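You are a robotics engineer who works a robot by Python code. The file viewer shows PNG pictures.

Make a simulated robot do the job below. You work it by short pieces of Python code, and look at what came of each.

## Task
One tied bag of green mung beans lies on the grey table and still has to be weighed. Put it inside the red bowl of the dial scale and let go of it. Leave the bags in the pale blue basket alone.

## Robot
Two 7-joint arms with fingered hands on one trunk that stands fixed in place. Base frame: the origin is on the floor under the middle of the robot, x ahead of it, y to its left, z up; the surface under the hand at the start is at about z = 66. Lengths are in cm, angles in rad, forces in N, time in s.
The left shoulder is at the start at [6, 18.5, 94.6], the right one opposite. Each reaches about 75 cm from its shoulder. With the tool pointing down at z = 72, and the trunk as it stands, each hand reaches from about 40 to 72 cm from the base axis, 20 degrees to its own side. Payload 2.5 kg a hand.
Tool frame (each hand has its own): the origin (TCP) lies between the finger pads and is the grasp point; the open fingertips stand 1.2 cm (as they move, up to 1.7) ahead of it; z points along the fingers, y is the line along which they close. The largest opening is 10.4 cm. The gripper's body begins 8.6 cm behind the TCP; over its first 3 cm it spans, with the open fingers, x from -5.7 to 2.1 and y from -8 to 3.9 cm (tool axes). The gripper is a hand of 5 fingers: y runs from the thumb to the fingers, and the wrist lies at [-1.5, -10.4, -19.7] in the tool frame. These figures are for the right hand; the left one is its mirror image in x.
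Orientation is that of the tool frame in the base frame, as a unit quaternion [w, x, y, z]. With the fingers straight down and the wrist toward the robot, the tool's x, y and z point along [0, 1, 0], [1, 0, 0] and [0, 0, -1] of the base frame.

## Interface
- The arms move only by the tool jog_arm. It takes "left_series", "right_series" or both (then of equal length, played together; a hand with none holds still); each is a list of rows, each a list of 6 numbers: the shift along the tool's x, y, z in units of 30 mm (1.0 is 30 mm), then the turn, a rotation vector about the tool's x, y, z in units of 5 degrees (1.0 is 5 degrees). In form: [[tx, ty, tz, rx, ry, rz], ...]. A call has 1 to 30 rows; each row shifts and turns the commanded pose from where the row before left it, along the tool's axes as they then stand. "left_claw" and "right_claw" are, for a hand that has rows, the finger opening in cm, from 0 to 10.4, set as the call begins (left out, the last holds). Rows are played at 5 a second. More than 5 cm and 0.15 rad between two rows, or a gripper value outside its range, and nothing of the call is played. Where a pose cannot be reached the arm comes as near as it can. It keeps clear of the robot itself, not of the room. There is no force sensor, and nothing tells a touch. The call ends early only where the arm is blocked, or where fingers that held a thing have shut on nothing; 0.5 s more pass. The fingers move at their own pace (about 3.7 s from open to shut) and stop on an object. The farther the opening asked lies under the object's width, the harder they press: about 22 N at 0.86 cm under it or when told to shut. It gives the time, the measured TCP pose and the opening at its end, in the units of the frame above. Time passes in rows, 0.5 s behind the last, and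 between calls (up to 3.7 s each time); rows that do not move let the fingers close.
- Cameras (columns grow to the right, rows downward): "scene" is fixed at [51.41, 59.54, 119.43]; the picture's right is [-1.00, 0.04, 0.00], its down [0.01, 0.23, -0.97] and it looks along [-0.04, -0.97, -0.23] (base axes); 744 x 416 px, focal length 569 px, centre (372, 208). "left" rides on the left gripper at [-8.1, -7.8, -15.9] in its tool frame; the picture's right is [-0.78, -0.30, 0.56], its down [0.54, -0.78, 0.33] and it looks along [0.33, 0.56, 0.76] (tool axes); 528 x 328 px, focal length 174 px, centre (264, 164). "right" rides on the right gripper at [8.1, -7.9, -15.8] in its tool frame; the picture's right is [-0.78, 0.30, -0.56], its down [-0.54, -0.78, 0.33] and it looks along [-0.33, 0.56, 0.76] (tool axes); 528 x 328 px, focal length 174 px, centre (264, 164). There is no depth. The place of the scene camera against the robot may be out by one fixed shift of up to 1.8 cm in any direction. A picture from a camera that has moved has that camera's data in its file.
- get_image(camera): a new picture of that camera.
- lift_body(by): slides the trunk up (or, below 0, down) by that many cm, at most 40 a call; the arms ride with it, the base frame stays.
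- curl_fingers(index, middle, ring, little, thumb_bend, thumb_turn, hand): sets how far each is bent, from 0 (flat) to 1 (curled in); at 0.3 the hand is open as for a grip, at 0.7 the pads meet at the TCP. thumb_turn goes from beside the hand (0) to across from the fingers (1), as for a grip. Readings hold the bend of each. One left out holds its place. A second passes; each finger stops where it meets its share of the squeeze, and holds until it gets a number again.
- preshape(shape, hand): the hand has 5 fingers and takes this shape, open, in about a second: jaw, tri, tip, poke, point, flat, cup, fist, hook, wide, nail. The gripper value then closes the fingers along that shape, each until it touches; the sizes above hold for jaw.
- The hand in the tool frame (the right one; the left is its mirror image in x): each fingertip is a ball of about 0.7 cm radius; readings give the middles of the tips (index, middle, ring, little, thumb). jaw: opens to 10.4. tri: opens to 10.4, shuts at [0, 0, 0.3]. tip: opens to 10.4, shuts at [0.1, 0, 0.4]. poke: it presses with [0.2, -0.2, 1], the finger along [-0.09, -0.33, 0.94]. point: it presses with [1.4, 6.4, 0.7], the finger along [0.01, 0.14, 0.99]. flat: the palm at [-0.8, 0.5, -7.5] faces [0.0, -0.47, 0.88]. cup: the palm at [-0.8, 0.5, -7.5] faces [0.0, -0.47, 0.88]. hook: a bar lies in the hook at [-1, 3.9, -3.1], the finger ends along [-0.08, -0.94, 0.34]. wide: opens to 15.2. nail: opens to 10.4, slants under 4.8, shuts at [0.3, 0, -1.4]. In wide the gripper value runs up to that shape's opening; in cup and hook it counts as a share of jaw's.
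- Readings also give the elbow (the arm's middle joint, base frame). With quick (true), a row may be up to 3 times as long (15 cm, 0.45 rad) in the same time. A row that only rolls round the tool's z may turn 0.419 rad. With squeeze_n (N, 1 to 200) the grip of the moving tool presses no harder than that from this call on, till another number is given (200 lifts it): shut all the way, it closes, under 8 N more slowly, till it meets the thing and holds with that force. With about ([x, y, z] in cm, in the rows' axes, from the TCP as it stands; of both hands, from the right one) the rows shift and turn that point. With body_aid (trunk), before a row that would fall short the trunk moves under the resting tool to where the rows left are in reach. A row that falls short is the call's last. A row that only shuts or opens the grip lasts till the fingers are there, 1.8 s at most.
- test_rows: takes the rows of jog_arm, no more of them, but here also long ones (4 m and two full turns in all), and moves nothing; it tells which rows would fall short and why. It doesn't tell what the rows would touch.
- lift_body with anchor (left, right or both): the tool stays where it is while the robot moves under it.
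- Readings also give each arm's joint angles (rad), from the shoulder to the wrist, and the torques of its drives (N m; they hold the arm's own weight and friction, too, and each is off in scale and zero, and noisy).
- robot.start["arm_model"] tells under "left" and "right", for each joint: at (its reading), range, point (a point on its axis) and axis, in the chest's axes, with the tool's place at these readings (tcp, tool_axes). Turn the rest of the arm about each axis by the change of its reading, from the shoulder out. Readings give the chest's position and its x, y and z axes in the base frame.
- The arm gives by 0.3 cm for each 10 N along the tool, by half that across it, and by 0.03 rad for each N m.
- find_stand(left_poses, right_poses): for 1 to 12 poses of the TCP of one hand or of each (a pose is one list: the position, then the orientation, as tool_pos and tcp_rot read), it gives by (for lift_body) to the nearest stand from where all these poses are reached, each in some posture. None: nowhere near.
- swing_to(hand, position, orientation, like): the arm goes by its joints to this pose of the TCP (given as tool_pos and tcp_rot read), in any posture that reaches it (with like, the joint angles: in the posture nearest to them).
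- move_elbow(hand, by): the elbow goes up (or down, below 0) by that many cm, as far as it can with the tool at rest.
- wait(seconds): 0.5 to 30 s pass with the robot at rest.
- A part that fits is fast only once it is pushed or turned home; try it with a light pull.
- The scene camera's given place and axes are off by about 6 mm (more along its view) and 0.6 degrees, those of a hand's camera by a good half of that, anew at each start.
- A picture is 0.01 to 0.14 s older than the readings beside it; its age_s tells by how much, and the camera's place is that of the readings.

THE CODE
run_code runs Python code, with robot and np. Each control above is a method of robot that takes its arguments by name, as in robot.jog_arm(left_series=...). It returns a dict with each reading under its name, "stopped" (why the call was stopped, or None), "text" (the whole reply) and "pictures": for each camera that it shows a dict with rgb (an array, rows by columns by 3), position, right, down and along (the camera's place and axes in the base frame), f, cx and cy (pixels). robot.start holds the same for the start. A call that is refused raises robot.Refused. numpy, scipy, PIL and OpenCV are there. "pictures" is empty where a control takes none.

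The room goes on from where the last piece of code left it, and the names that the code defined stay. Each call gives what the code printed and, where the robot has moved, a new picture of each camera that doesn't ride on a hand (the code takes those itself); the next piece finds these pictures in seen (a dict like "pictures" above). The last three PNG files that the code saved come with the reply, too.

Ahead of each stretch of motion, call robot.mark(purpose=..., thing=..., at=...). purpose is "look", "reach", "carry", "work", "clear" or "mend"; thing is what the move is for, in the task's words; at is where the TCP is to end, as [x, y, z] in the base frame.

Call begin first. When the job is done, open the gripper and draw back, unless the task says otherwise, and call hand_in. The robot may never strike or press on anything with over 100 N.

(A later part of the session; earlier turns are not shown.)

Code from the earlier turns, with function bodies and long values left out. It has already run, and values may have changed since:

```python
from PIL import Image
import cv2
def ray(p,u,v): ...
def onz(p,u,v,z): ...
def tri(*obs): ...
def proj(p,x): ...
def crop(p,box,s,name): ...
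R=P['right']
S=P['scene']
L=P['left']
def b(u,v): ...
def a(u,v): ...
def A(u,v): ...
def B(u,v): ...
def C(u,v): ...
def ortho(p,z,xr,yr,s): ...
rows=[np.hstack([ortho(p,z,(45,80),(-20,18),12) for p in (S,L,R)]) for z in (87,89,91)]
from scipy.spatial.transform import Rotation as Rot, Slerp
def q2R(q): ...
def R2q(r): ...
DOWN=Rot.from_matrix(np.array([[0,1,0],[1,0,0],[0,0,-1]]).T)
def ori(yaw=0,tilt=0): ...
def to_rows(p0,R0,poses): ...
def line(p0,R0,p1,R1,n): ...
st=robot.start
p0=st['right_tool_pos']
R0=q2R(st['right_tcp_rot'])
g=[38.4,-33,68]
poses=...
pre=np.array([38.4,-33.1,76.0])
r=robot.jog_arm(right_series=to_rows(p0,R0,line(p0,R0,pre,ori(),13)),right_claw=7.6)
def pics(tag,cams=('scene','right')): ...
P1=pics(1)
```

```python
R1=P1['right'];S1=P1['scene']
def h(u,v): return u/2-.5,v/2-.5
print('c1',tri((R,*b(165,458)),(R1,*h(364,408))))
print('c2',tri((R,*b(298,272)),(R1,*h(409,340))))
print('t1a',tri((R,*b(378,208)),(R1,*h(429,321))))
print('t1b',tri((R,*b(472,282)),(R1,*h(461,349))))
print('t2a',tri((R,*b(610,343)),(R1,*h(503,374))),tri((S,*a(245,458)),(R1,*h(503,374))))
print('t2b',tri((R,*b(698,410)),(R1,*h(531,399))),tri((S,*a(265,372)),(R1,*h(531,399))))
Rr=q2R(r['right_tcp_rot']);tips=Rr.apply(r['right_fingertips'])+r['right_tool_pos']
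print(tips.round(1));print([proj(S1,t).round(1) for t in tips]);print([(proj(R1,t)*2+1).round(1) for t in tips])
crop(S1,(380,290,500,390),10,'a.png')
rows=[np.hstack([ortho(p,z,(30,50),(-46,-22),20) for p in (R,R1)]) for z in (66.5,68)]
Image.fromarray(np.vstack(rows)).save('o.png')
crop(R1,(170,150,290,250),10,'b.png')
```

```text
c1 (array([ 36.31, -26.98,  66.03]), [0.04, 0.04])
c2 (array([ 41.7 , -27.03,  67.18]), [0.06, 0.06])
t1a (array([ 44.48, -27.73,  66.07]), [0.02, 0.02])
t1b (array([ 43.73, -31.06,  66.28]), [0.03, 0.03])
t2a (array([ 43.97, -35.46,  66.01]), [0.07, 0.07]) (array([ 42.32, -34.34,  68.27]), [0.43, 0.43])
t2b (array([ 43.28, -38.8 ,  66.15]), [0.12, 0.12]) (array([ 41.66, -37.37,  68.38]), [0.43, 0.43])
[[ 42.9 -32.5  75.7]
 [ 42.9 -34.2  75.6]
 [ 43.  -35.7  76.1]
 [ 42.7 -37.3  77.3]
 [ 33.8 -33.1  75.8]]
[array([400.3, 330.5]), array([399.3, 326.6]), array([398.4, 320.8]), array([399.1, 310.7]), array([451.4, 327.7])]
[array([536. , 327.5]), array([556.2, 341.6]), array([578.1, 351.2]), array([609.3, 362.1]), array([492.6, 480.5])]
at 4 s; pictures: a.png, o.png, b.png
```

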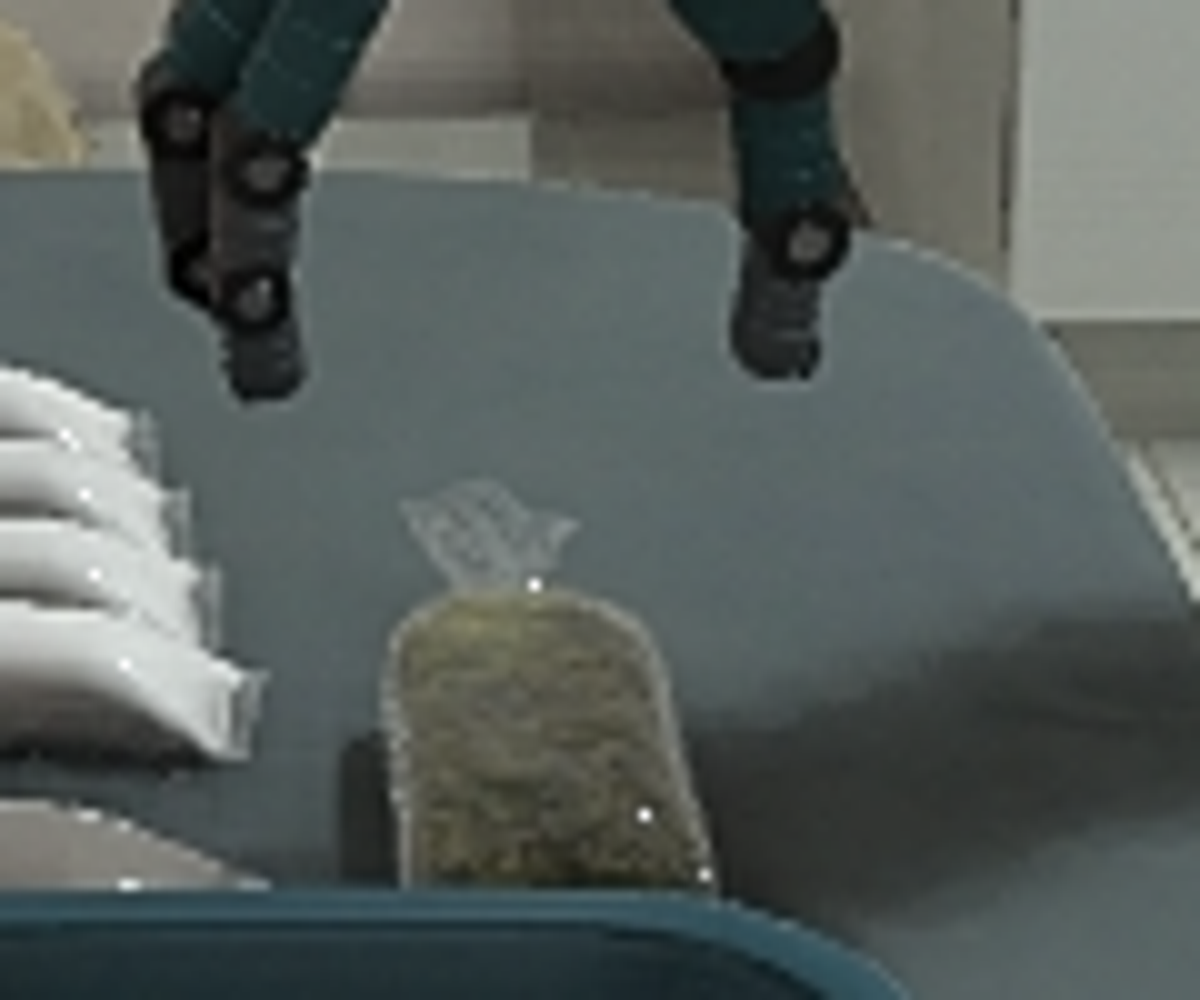

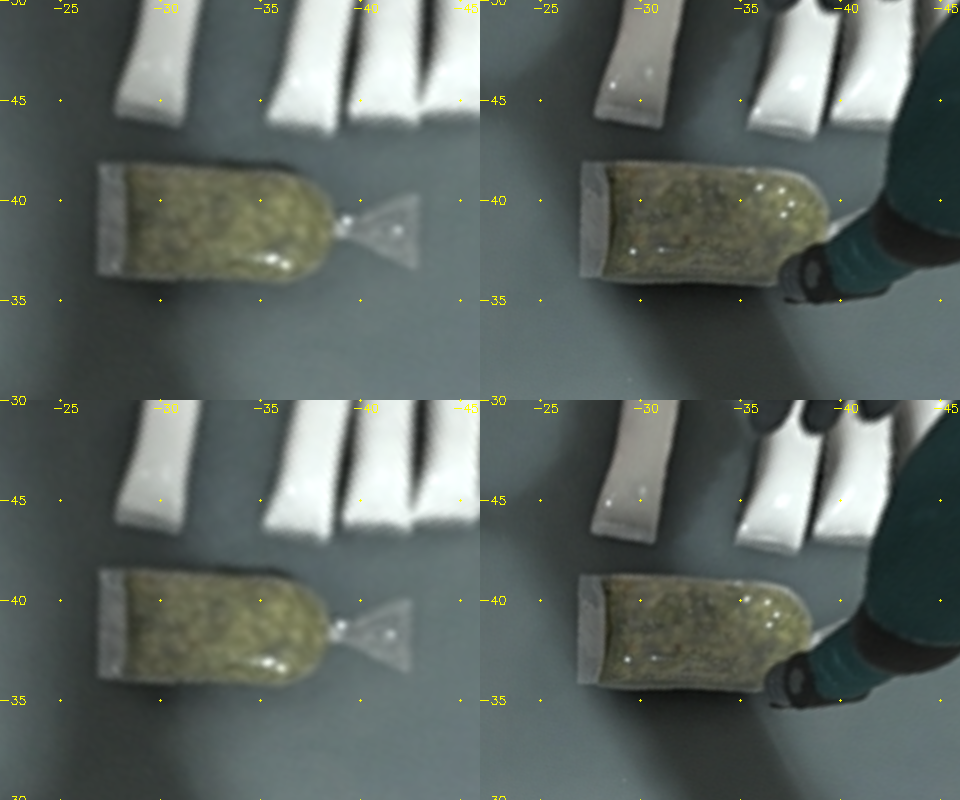

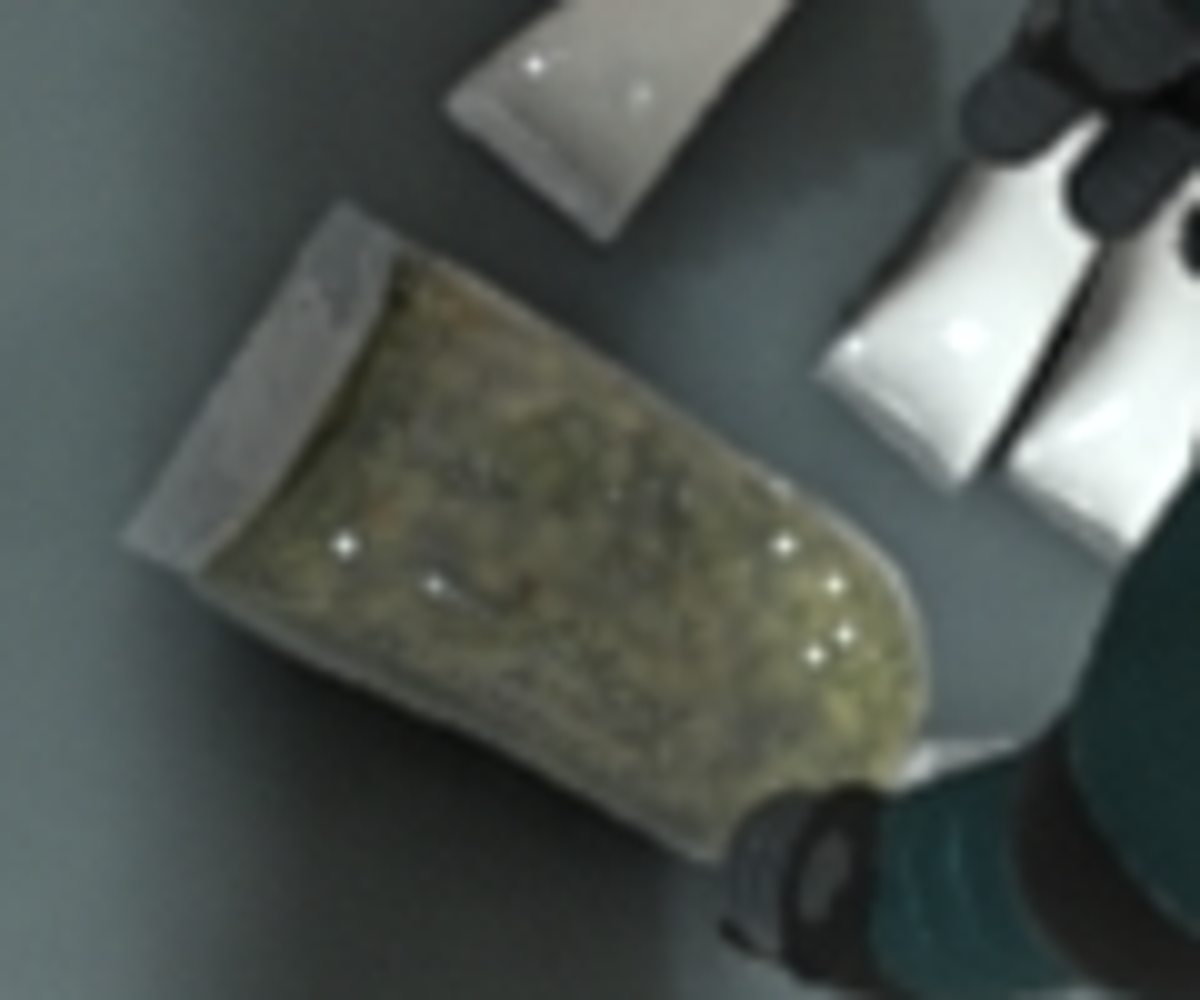

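```python
Sc=dict(S1);Sc['position']=S1['position']-(5.8*S1['right']-4.5*S1['down'])*100/568.6
Rc=dict(R1);Rc['position']=R1['position']-(2.5*R1['right']-1.7*R1['down'])*21/174.3
R0c=dict(R);R0c['position']=R['position']-(2.5*R1['right']-1.7*R1['down'])*21/174.3
def b1(u,v): return 170+u/10-.5,150+v/10-.5
def a1(u,v): return 380+u/10-.5,290+v/10-.5
print('t2a',tri((Sc,*a1(248,760)),(Rc,*b1(815,372))),tri((Sc,*a1(248,760)),(R0c,*b(610,343))))
print('t2b',tri((Sc,*a1(268,672)),(Rc,*b1(955,495))),tri((Sc,*a1(268,672)),(R0c,*b(698,410))))
print('neck',tri((Sc,*a1(495,615)),(Rc,*b1(905,775))),tri((Sc,*a1(495,615)),(R0c,*b(625,565))))
print('frill',tri((Sc,*a(400,203)),(R0c,*b(770,562))),tri((Sc,*a(580,222)),(R0c,*b(710,682))))
for z in (67,67.5,68):
    print(z,onz(Rc,*b1(700,425),z).round(2),onz(Rc,*b1(500,750),z).round(2),onz(Sc,*a1(388,750),z).round(2),onz(Sc,*a1(680,750),z).round(2))
# table's front edge
for z in (65,66,67):
    print(z,[onz(Sc,*h(*uv),z).round(1) for uv in [(1058,828),(1010,730)]],[onz(R0c,*h(*uv),z).round(1) for uv in [(170,520),(330,573)]],[onz(Rc,*h(*uv),z).round(1) for uv in [(135,625),(260,652)]])
```

```text
t2a (array([ 42.97, -34.9 ,  66.85]), [0.11, 0.11]) (array([ 43.19, -35.08,  66.79]), [0.34, 0.34])
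t2b (array([ 42.3 , -38.11,  66.92]), [0.14, 0.14]) (array([ 42.54, -38.33,  66.84]), [0.38, 0.38])
neck (array([ 37.74, -38.63,  67.56]), [0.12, 0.12]) (array([ 37.96, -38.53,  67.72]), [0.11, 0.11])
frill (array([ 39.45, -42.12,  68.32]), [0.21, 0.21]) (array([ 35.94, -42.21,  67.81]), [0.26, 0.26])
67 [ 41.15 -33.41  67.  ] [ 35.49 -32.61  67.  ] [ 40.32 -34.73  67.  ] [ 34.98 -34.52  67.  ]
67.5 [ 40.94 -33.24  67.5 ] [ 35.39 -32.45  67.5 ] [ 40.44 -33.82  67.5 ] [ 35.15 -33.61  67.5 ]
68 [ 40.72 -33.06  68.  ] [ 35.29 -32.29  68.  ] [ 40.56 -32.9   68.  ] [ 35.32 -32.7   68.  ]
65 [array([ 23.8, -21.7,  65. ]), array([ 23.5, -37.8,  65. ])] [array([ 23.5, -21.8,  65. ]), array([ 23.3, -40.1,  65. ])] [array([ 23.4, -23.4,  65. ]), array([ 23.4, -28.9,  65. ])]
66 [array([ 24.4, -20.2,  66. ]), array([ 24. , -35.9,  66. ])] [array([ 23.6, -21.9,  66. ]), array([ 23.4, -39.9,  66. ])] [array([ 23.6, -23.4,  66. ]), array([ 23.7, -28.8,  66. ])]
67 [array([ 24.9, -18.7,  67. ]), array([ 24.6, -34.1,  67. ])] [array([ 23.8, -22. ,  67. ]), array([ 23.5, -39.7,  67. ])] [array([ 23.9, -23.5,  67. ]), array([ 23.9, -28.6,  67. ])]
at 4 s; pictures: none, as the robot has not moved
```

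```python
g=np.array([38.1,-33.0,67.6]);Rg=ori(-2,0)
robot.mark(purpose="reach",thing="tied bag of green mung beans",at=g.tolist())
r=robot.jog_arm(right_series=to_rows(pre,ori(),line(pre,ori(),g,Rg,7)))
print(r['stopped'],r['right_tool_pos'],r['right_opening'],r['right_fingertips'],r['right_joint torques'])
if r['stopped'] is None and abs(r['right_tool_pos'][2]-g[2])<.35:
    r=robot.jog_arm(right_series=[[0]*6],right_claw=0,squeeze_n=14)
    print(r['text'])
P2=pics(2)
```

```text
None [38.02, -33.09, 67.59] 7.41 [[0.59, 4.51, 0.39], [-1.11, 4.54, 0.43], [-2.62, 4.58, -0.01], [-4.25, 4.33, -1.26], [-0.01, -4.61, 0.32]] [3.46, 6.02, 4.15, 0.53, -0.48, 0.34, -0.11]
time_s: 9.4
left_tool_pos: [49.35, 7.88, 110.6]
left_tcp_rot: [-0.002, 0.707, 0.707, 0.0]
left_opening: 10.33
left_shape: jaw
left_bend: [0.3, 0.3, 0.3, 0.3, 0.3, 0.97]
left_fingertips: [[-0.64, 5.85, 0.34], [1.11, 5.97, 0.34], [2.8, 6.02, -0.01], [4.22, 5.63, -1.88], [-0.03, -5.89, 0.26]]
left_joint angles: [2.133, 0.143, -0.873, 0.874, 1.025, -2.016, 0.572]
left_joint torques: [9.35, 0.42, 1.42, 1.06, -0.44, 0.53, 0.06]
left_elbow: [28.2, 21.0, 110.15]
right_tool_pos: [37.99, -33.07, 67.61]
right_tcp_rot: [0.001, 0.718, 0.696, -0.001]
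right_opening: 0.91
right_shape: jaw
right_bend: [0.71, 0.71, 0.71, 0.44, 0.55, 1.0]
right_fingertips: [[0.7, -0.1, 0.28], [-1.15, 0.09, 0.4], [-2.8, 0.16, 0.16], [-4.27, 4.36, -1.19], [0.2, -2.59, 0.26]]
right_joint angles: [0.433, 1.696, -0.812, 2.206, 0.878, -0.728, 0.949]
right_joint torques: [3.91, 6.18, 3.95, 0.19, -0.36, 0.43, -0.16]
right_elbow: [6.32, -45.28, 96.74]
right joints allow a turn about the tool's z of: [2.269, -0.175]
trunk travel left (down, up): [-50.1, 34.9]
chest position: [0.35, -0.1, 94.55]
chest axes: [[1.0, -0.0001, -0.0031], [0.0001, 1.0, 0.0016], [0.0031, -0.0016, 1.0]]
at 10 s; pictures: scene, scene2.png, right2.png
```

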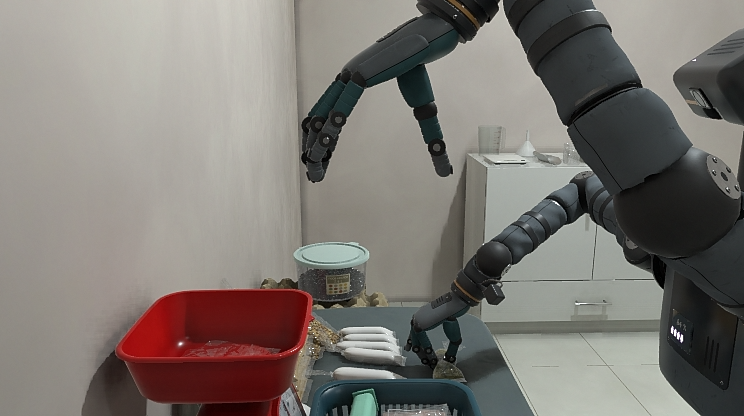

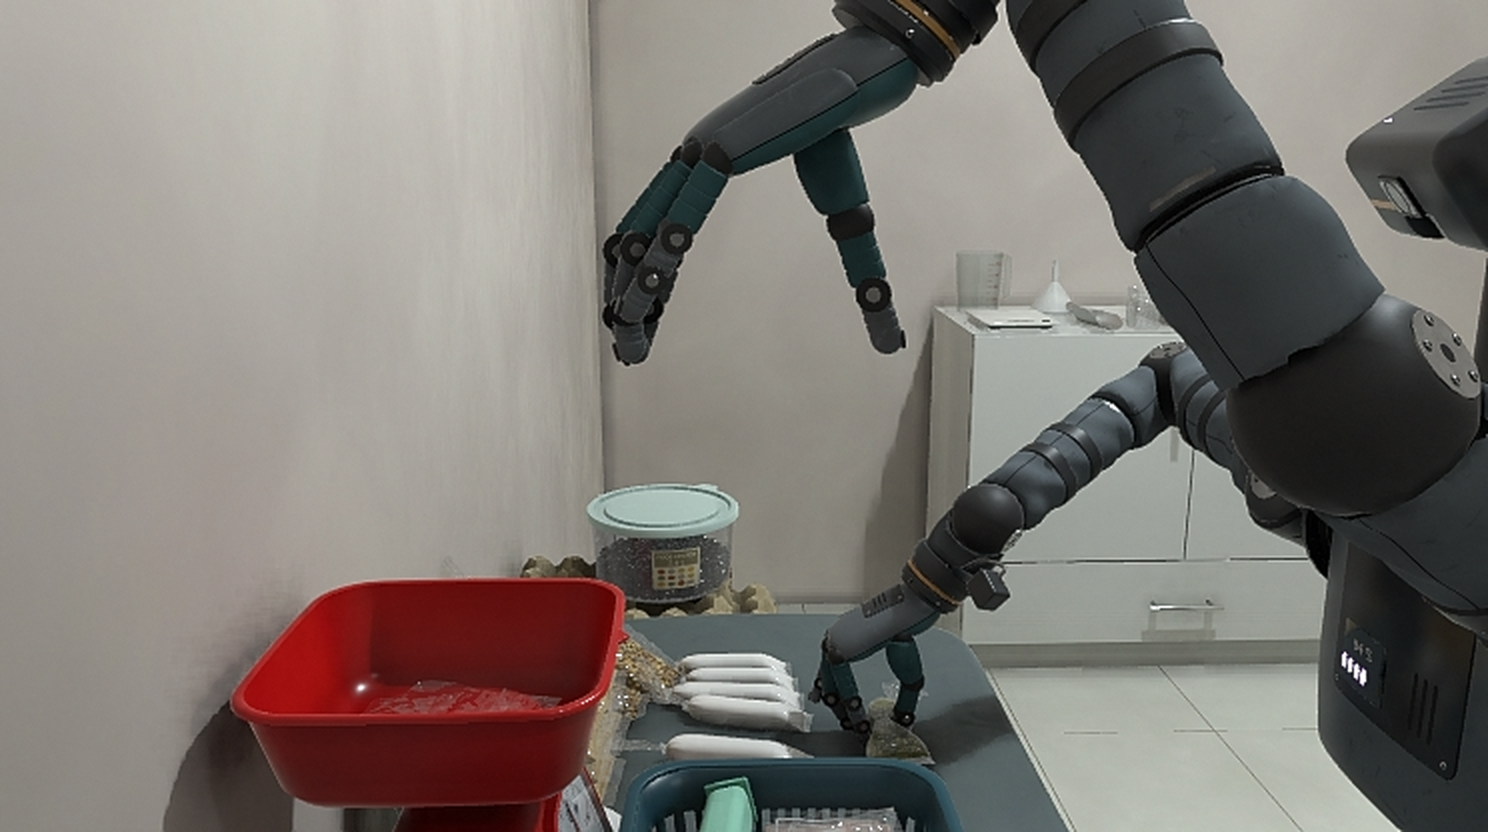

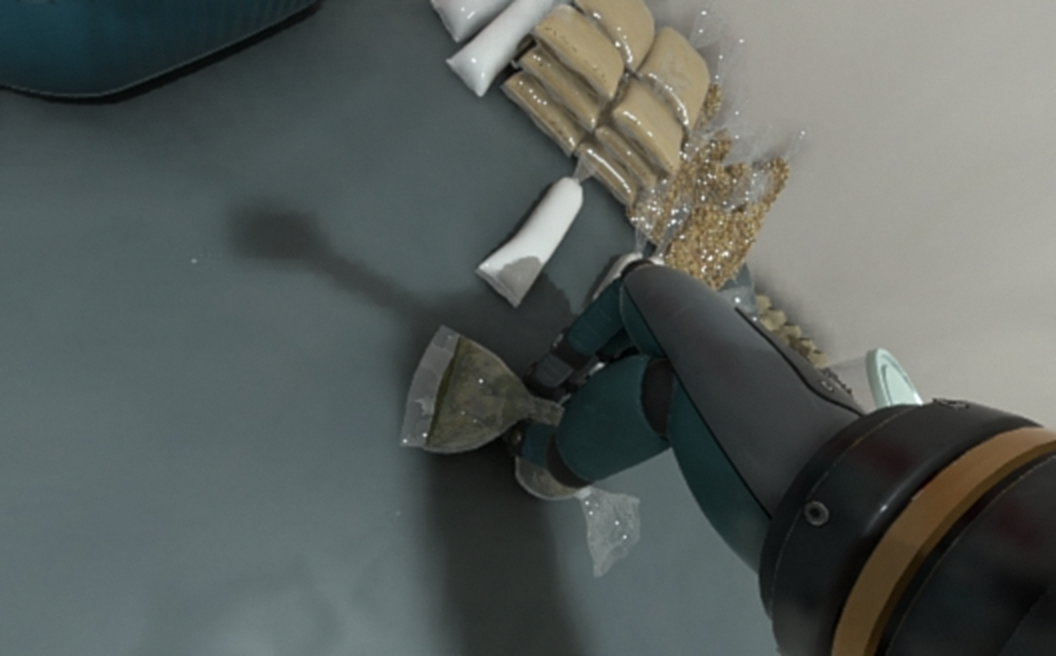

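```python
robot.mark(purpose="carry",thing="tied bag of green mung beans",at=[67.5,-3.8,88])
up=np.array([38.6,-32.8,76.0])
r=robot.jog_arm(right_series=to_rows(g,Rg,line(g,Rg,up,ori(0,0),6)))
print(r['text'])
P3=pics(3,('right',))
S3=robot.get_image(camera='scene')['pictures']['scene']
crop(S3,(380,280,500,380),10,'a.png')
crop(P3['right'],(180,140,350,300),6,'b.png')
```

```text
time_s: 12.7
left_tool_pos: [49.36, 7.88, 110.59]
left_tcp_rot: [-0.002, 0.707, 0.707, 0.0]
left_opening: 10.33
left_shape: jaw
left_bend: [0.3, 0.3, 0.3, 0.3, 0.3, 0.97]
left_fingertips: [[-0.64, 5.85, 0.34], [1.11, 5.97, 0.34], [2.8, 6.02, -0.01], [4.22, 5.63, -1.88], [-0.03, -5.89, 0.26]]
left_joint angles: [2.133, 0.143, -0.873, 0.874, 1.025, -2.016, 0.572]
left_joint torques: [9.41, 0.51, 1.38, 1.05, -0.45, 0.53, 0.06]
left_elbow: [28.2, 21.0, 110.15]
right_tool_pos: [38.49, -32.64, 75.99]
right_tcp_rot: [0.001, 0.709, 0.705, 0.002]
right_opening: 0.26
right_shape: jaw
right_bend: [0.72, 0.72, 0.72, 0.44, 0.58, 1.0]
right_fingertips: [[0.52, -0.6, 0.06], [-1.07, -0.17, 0.28], [-2.82, 0.0, -0.02], [-4.27, 4.36, -1.19], [0.12, -2.1, 0.15]]
right_joint angles: [0.538, 1.794, -0.604, 2.232, 1.272, -0.873, 0.719]
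right_joint torques: [3.58, 6.22, 4.48, -0.75, -0.5, 0.68, -0.08]
right_elbow: [5.02, -45.37, 99.76]
right joints allow a turn about the tool's z of: [1.047, -3.491]
trunk travel left (down, up): [-50.1, 34.9]
chest position: [0.36, -0.11, 94.55]
chest axes: [[1.0, 0.0, -0.0032], [0.0, 1.0, 0.0016], [0.0032, -0.0016, 1.0]]
at 13 s; pictures: scene, right3.png, a.png, b.png
```

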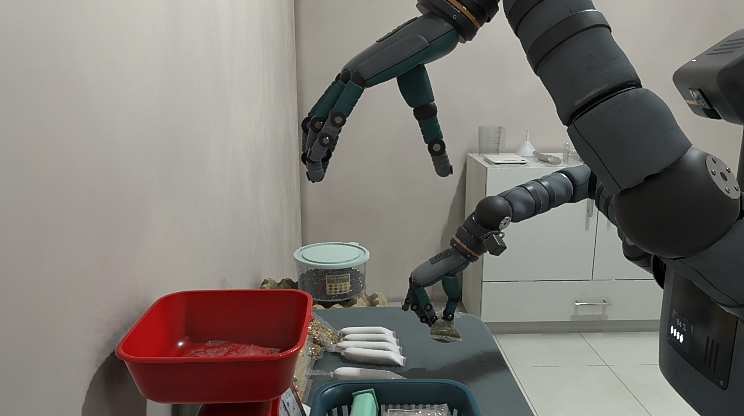

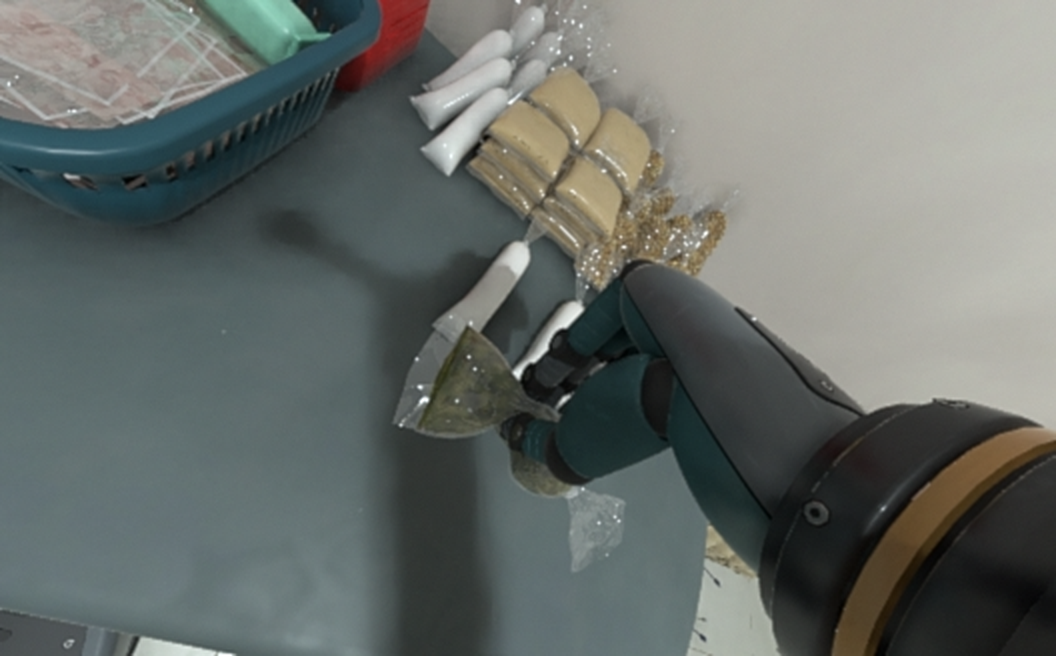

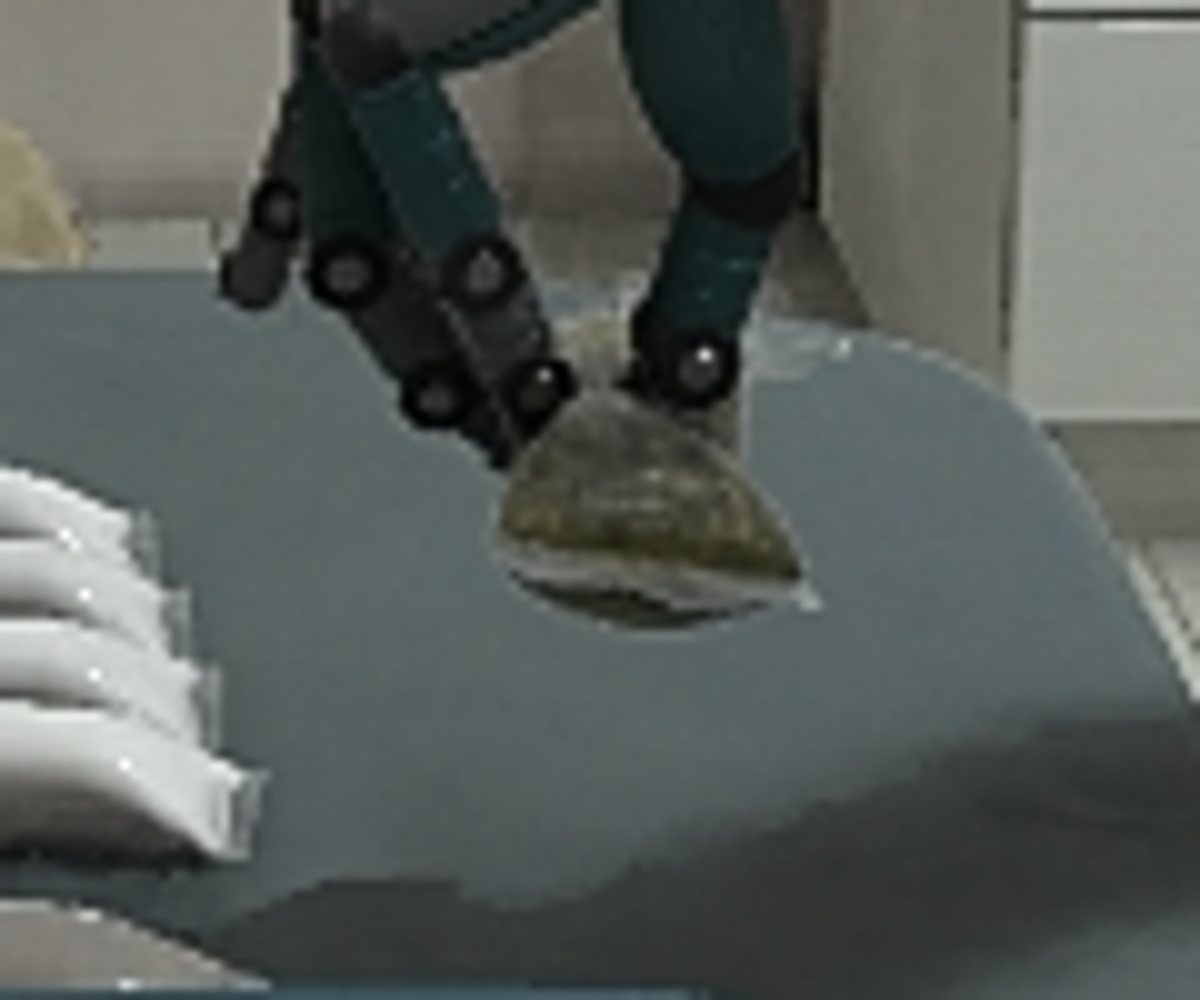

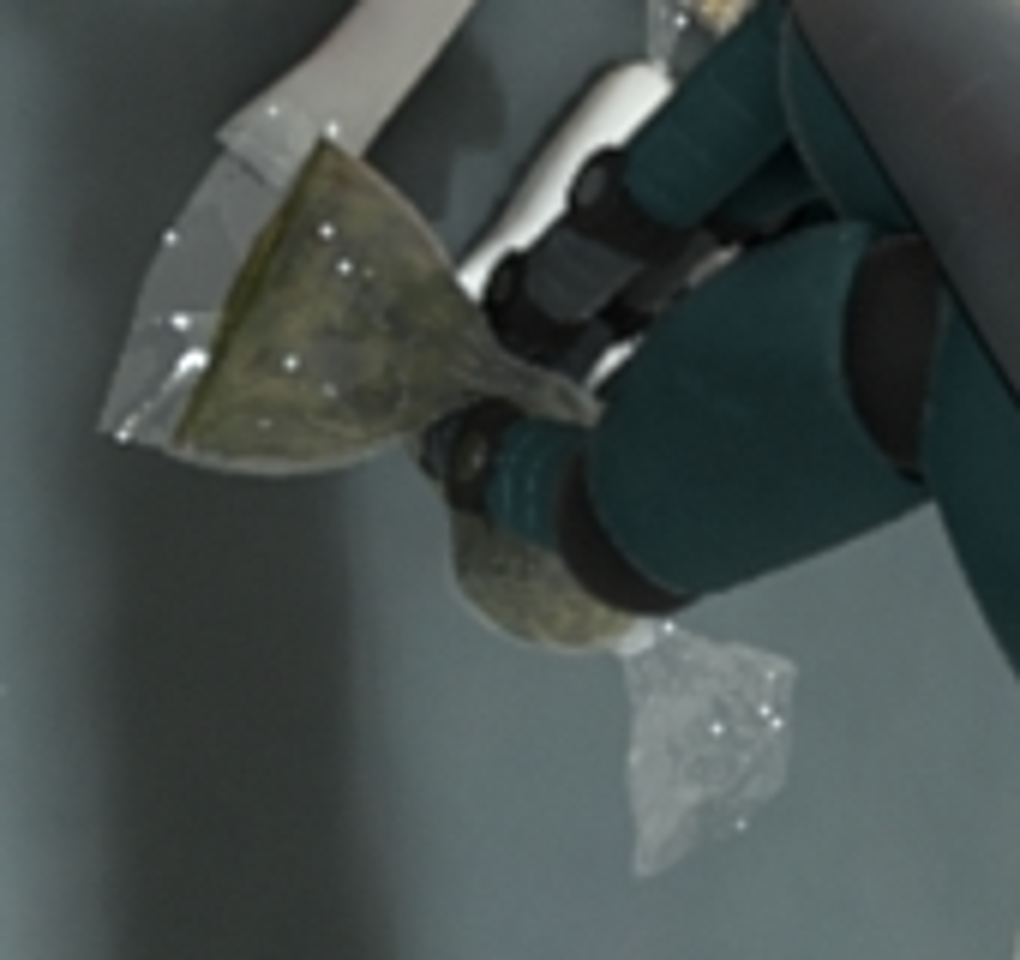

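```python
def bez(pts,s):
    pts=[np.array(p,float) for p in pts]
    while len(pts)>1: pts=[pts[i]*(1-s)+pts[i+1]*s for i in range(len(pts)-1)]
    return pts[0]
over=np.array([67.0,-3.6,96.0]);Ro=ori(22,20)
ctrl=[up,[40,-32,98],[54,-20,102],over]
n=20;poses=[]
for i in range(1,n+1):
    s=.5-.5*np.cos(np.pi*i/n)
    poses.append((bez(ctrl,s),ori(22*s,20*s)))
Lt=q2R(r['left_tcp_rot']).apply(r['left_fingertips'])+r['left_tool_pos']
Lp=np.vstack([Lt,[[41.7,-.14,126.6]]])
for p,Rk in poses:
    cam=p+Rk.apply([8.1,-7.9,-15.8]);w=p+Rk.apply([-1.5,-10.4,-19.7])
    print(p.round(1),'cam',cam.round(1),np.linalg.norm(Lp-cam,axis=1).min().round(1),'wrist',np.linalg.norm(Lp-w,axis=1).min().round(1))
rows=to_rows(up,ori(),poses)
print(np.linalg.norm(np.array(rows)[:,:3],axis=1).max()*3)
print(robot.test_rows(right_series=to_rows(up,ori(),poses+line(over,Ro,[68,-3.2,87.5],ori(22,15),7)))['text'])
```

```text
[ 38.6 -32.8  76.4] cam [ 30.7 -24.7  92.2] 39.4 wrist 47.1
[ 38.7 -32.7  77.6] cam [ 30.6 -24.7  93.3] 38.9 wrist 46.7
[ 38.9 -32.6  79.4] cam [ 30.6 -24.6  95.1] 38.1 wrist 46.0
[ 39.3 -32.3  81.8] cam [ 30.6 -24.5  97.3] 37.1 wrist 44.5
[ 40.  -31.7  84.5] cam [ 30.8 -24.2  99.9] 36.0 wrist 42.8
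[ 41.  -30.9  87.4] cam [ 31.3 -23.6 102.6] 34.6 wrist 40.9
[ 42.3 -29.8  90.2] cam [ 32.1 -22.7 105.1] 32.6 wrist 38.7
[ 44.  -28.2  92.7] cam [ 33.3 -21.5 107.4] 29.9 wrist 36.4
[ 46.1 -26.3  94.8] cam [ 34.8 -20.  109.3] 27.2 wrist 33.9
[ 48.4 -24.   96.5] cam [ 36.6 -18.1 110.7] 24.5 wrist 31.3
[ 51.  -21.5  97.7] cam [ 38.6 -16.  111.6] 22.1 wrist 28.8
[ 53.7 -18.7  98.3] cam [ 40.8 -13.7 111.9] 20.0 wrist 26.4
[ 56.4 -15.9  98.5] cam [ 43.  -11.3 111.8] 18.6 wrist 24.3
[ 59.  -13.1  98.4] cam [ 45.2  -9.  111.4] 16.9 wrist 22.8
[ 61.3 -10.5  98. ] cam [ 47.1  -6.8 110.8] 15.1 wrist 21.8
[63.3 -8.2 97.4] cam [ 48.8  -4.8 110. ] 13.6 wrist 21.4
[64.9 -6.2 96.9] cam [ 50.2  -3.1 109.3] 11.6 wrist 21.3
[66.  -4.8 96.4] cam [ 51.2  -1.9 108.7] 10.1 wrist 19.8
[66.8 -3.9 96.1] cam [ 51.9  -1.2 108.3] 9.2 wrist 19.0
[67.  -3.6 96. ] cam [ 52.1  -0.9 108.1] 9.0 wrist 18.7
3.903615990211417
every row is in reach
right fingertips at the last pose, as now bent (base frame): [[67.2, -2.9, 87.2], [68.3, -4.2, 87.1], [68.9, -5.8, 87.5], [73.0, -5.7, 89.8], [65.9, -3.7, 86.7]]
at 15 s; pictures: scene
```

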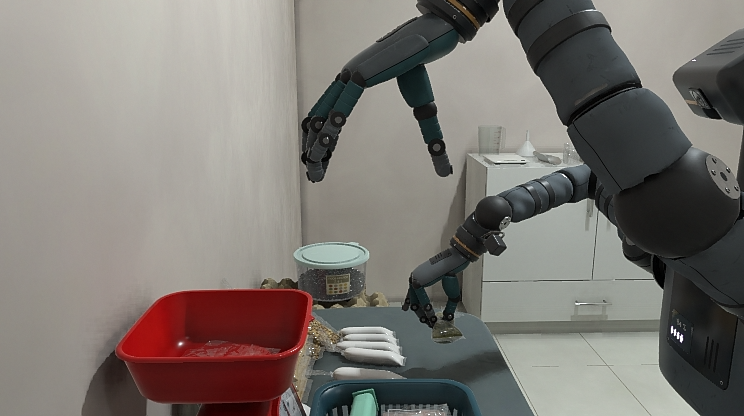

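```python
robot.mark(purpose="carry",thing="tied bag of green mung beans",at=[68,-3.2,87.5])
r=robot.jog_arm(right_series=rows)
print(r['text'])
P4=pics(4,('scene','right','left'))
```

```text
time_s: 20.3
left_tool_pos: [49.34, 8.0, 110.65]
left_tcp_rot: [-0.002, 0.707, 0.707, -0.001]
left_opening: 10.33
left_shape: jaw
left_bend: [0.3, 0.3, 0.3, 0.3, 0.3, 0.97]
left_fingertips: [[-0.64, 5.85, 0.34], [1.11, 5.97, 0.34], [2.8, 6.02, -0.01], [4.22, 5.63, -1.88], [-0.03, -5.89, 0.26]]
left_joint angles: [2.138, 0.141, -0.871, 0.874, 1.025, -2.019, 0.574]
left_joint torques: [9.29, 0.46, 1.4, 1.19, -0.45, 0.52, 0.07]
left_elbow: [27.96, 20.88, 109.94]
right_tool_pos: [66.84, -3.56, 96.01]
right_tcp_rot: [0.097, 0.551, 0.817, 0.143]
right_opening: 0.19
right_shape: jaw
right_bend: [0.72, 0.72, 0.71, 0.44, 0.59, 1.0]
right_fingertips: [[0.58, -0.53, 0.14], [-1.03, -0.21, 0.25], [-2.8, 0.03, -0.01], [-4.27, 4.36, -1.19], [0.03, -1.92, 0.22]]
right_joint angles: [1.607, 0.148, -0.754, 0.894, 0.836, -1.222, 0.159]
right_joint torques: [12.77, 0.21, 2.78, 3.12, -0.14, 1.06, -0.13]
right_elbow: [32.88, -21.28, 96.95]
right joints allow a turn about the tool's z of: [1.047, -0.524]
trunk travel left (down, up): [-50.1, 34.9]
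chest position: [0.37, 0.08, 94.48]
chest axes: [[1.0, 0.0, -0.005], [0.0, 1.0, 0.0], [0.005, 0.0, 1.0]]
at 22 s; pictures: scene, scene4.png, right4.png, left4.png
```

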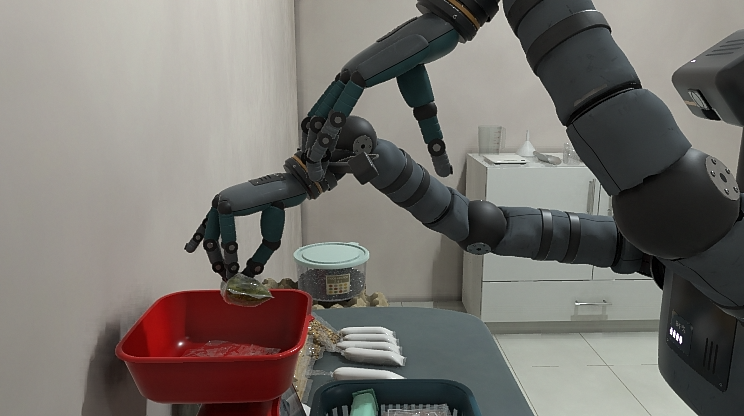

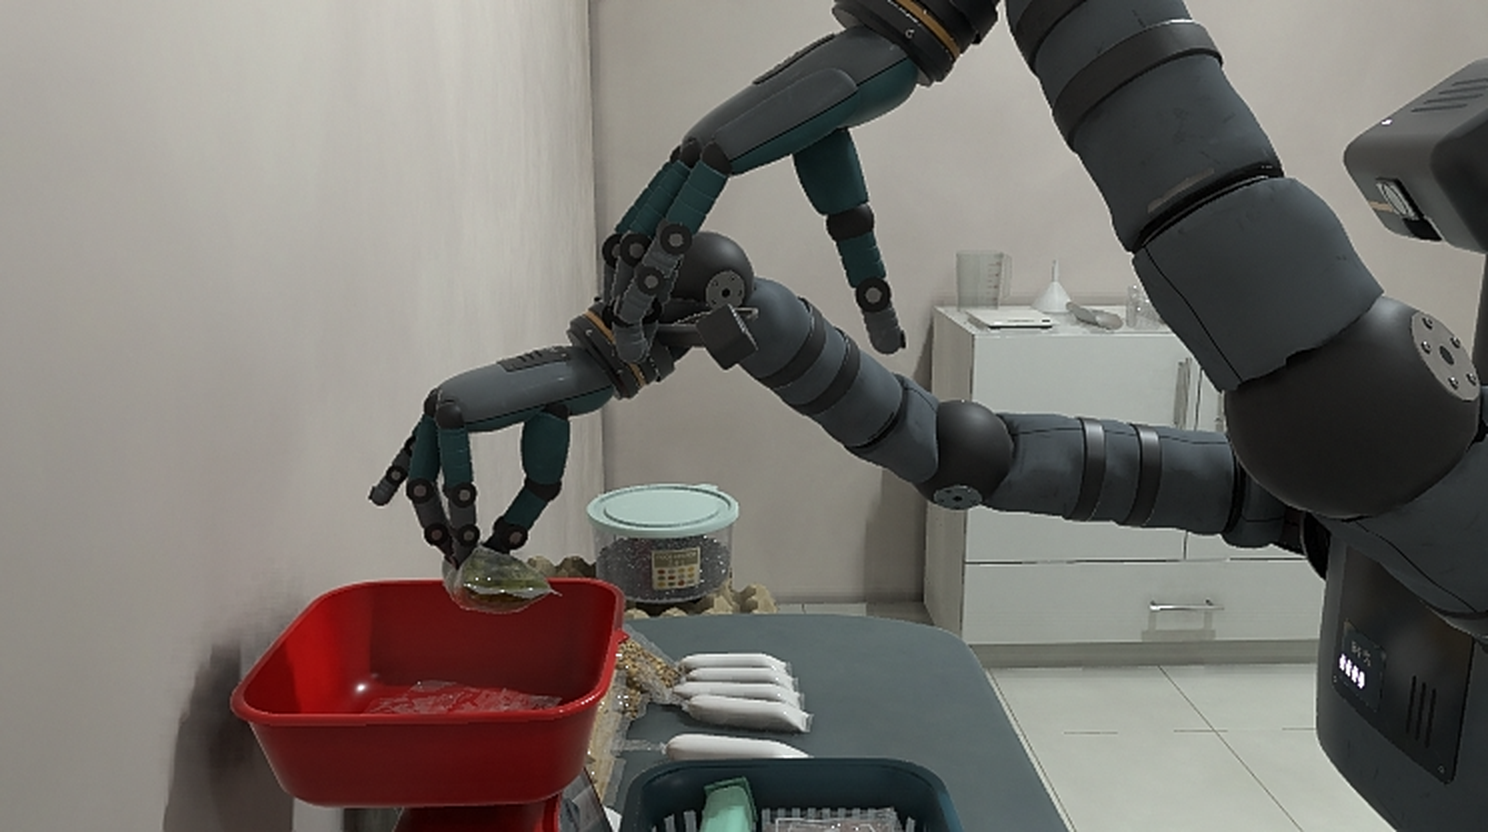

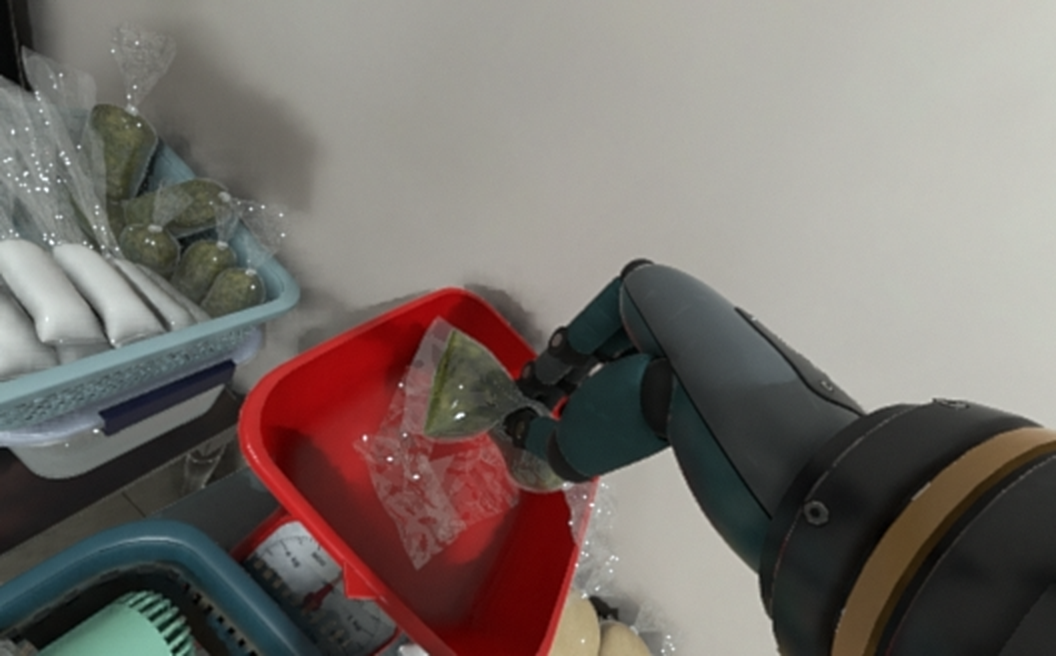

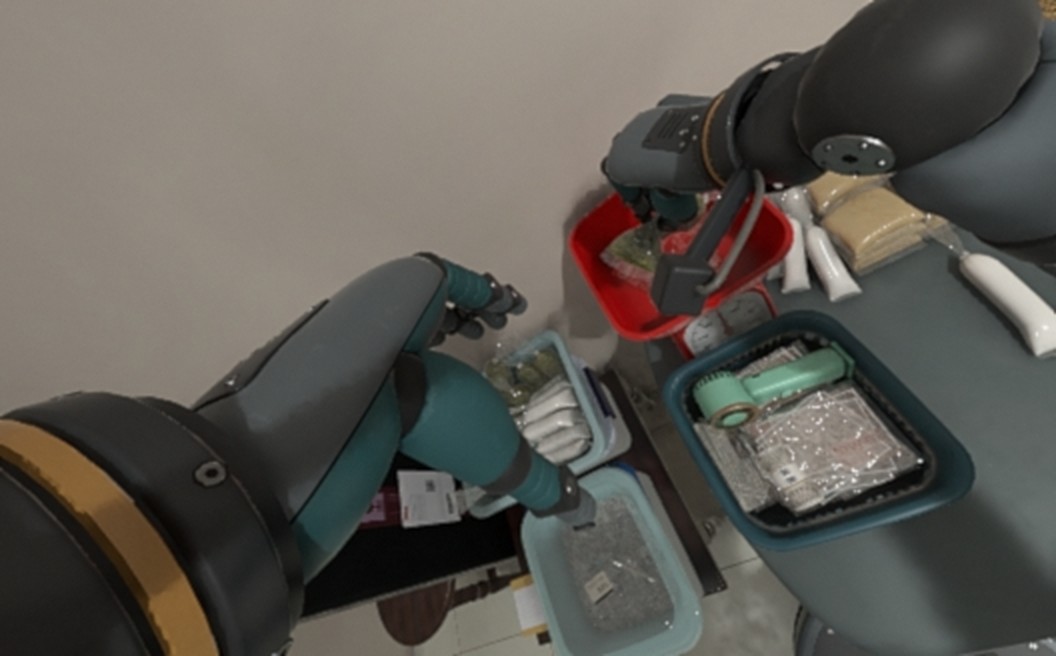

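```python
R4=P4['right'];S4=P4['scene'];L4=P4['left']
print('sheet',tri((L,*C(650,557)),(R4,*h(417,568))),tri((L,*C(385,650)),(R4,*h(355,443))))
print('spout',tri((R4,*h(347,597)),(Sc,*A(1072,240))))
print('seal corner',tri((R4,*h(399,432)),(Sc,*h(561,594))))
print('bag bottom',[ (lambda o,d:(o+d*(y-o[1])/d[1]).round(1))(*ray(Sc,*h(497,613))) for y in (-2,-1,0)])
print('bowl bottom',[ (lambda o,d:(o+d*(y-o[1])/d[1]).round(1))(*ray(Sc,*h(430,806))) for y in (2,3,4)])
Image.fromarray(np.hstack([ortho(R4,91.2,(50,82),(-20,12),16),ortho(L,91.2,(50,82),(-20,12),16),ortho(R4,95,(50,82),(-20,12),16)])).save('o.png')
```

```text
sheet (array([64.49, -8.43, 79.22]), [0.14, 0.14]) (array([62.78,  1.03, 87.74]), [0.12, 0.12])
spout (array([57.04, -3.69, 90.45]), [0.1, 0.1])
seal corner (array([60.62, -0.32, 94.64]), [0.23, 0.23])
bag bottom [array([64.4, -2. , 92.7]), array([64.2, -1. , 93.1]), array([64. , -0. , 93.6])]
bowl bottom [array([67.9,  2. , 82.9]), array([67.6,  3. , 83.5]), array([67.3,  4. , 84.1])]
at 22 s; pictures: o.png
```

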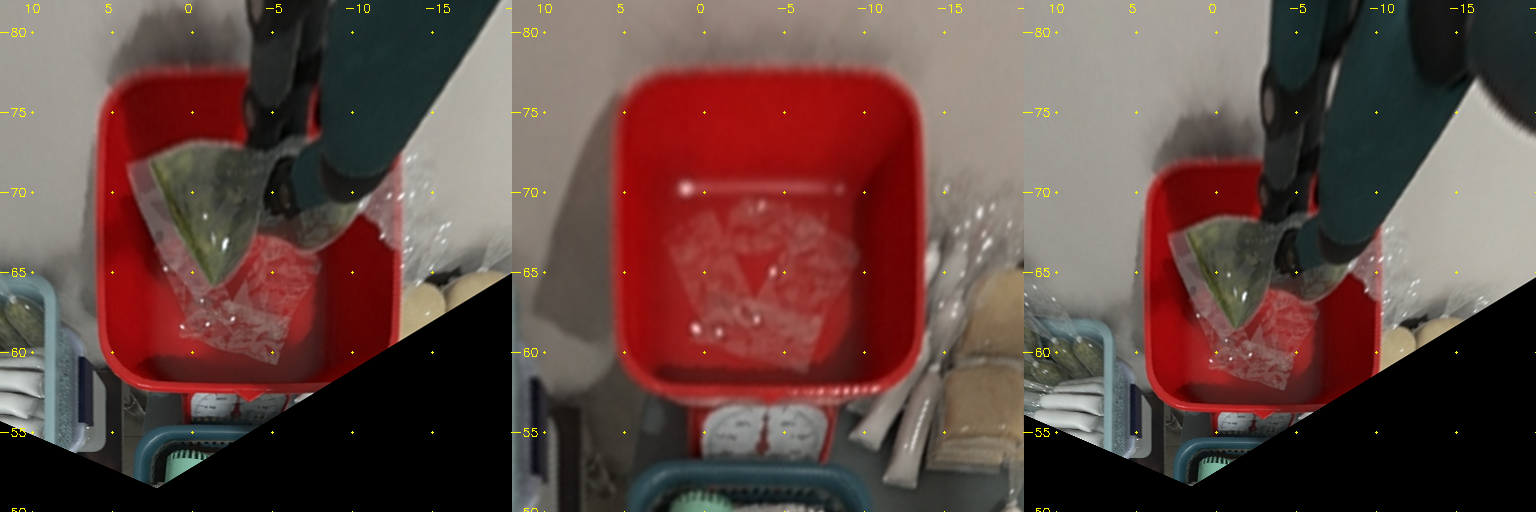

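```python
put=np.array([68.3,-3.7,87.1]);Rp=ori(22,15)
robot.mark(purpose="carry",thing="tied bag of green mung beans",at=put.tolist())
r=robot.jog_arm(right_series=to_rows(over,Ro,line(over,Ro,put,Rp,8)))
print(r['stopped'],r['right_tool_pos'],r['right_opening'],r['right_fingertips'],r['right_joint torques'])
P5=pics(5,('scene','right'))
```

```text
None [68.11, -3.66, 87.2] 0.19 [[0.54, -0.33, 0.27], [-1.17, -0.17, 0.35], [-2.81, 0.01, 0.05], [-4.27, 4.36, -1.19], [-0.16, -1.78, 0.2]] [11.35, 0.14, 1.99, 2.37, -0.12, 0.7, -0.2]
at 25 s; pictures: scene, scene5.png, right5.png
```

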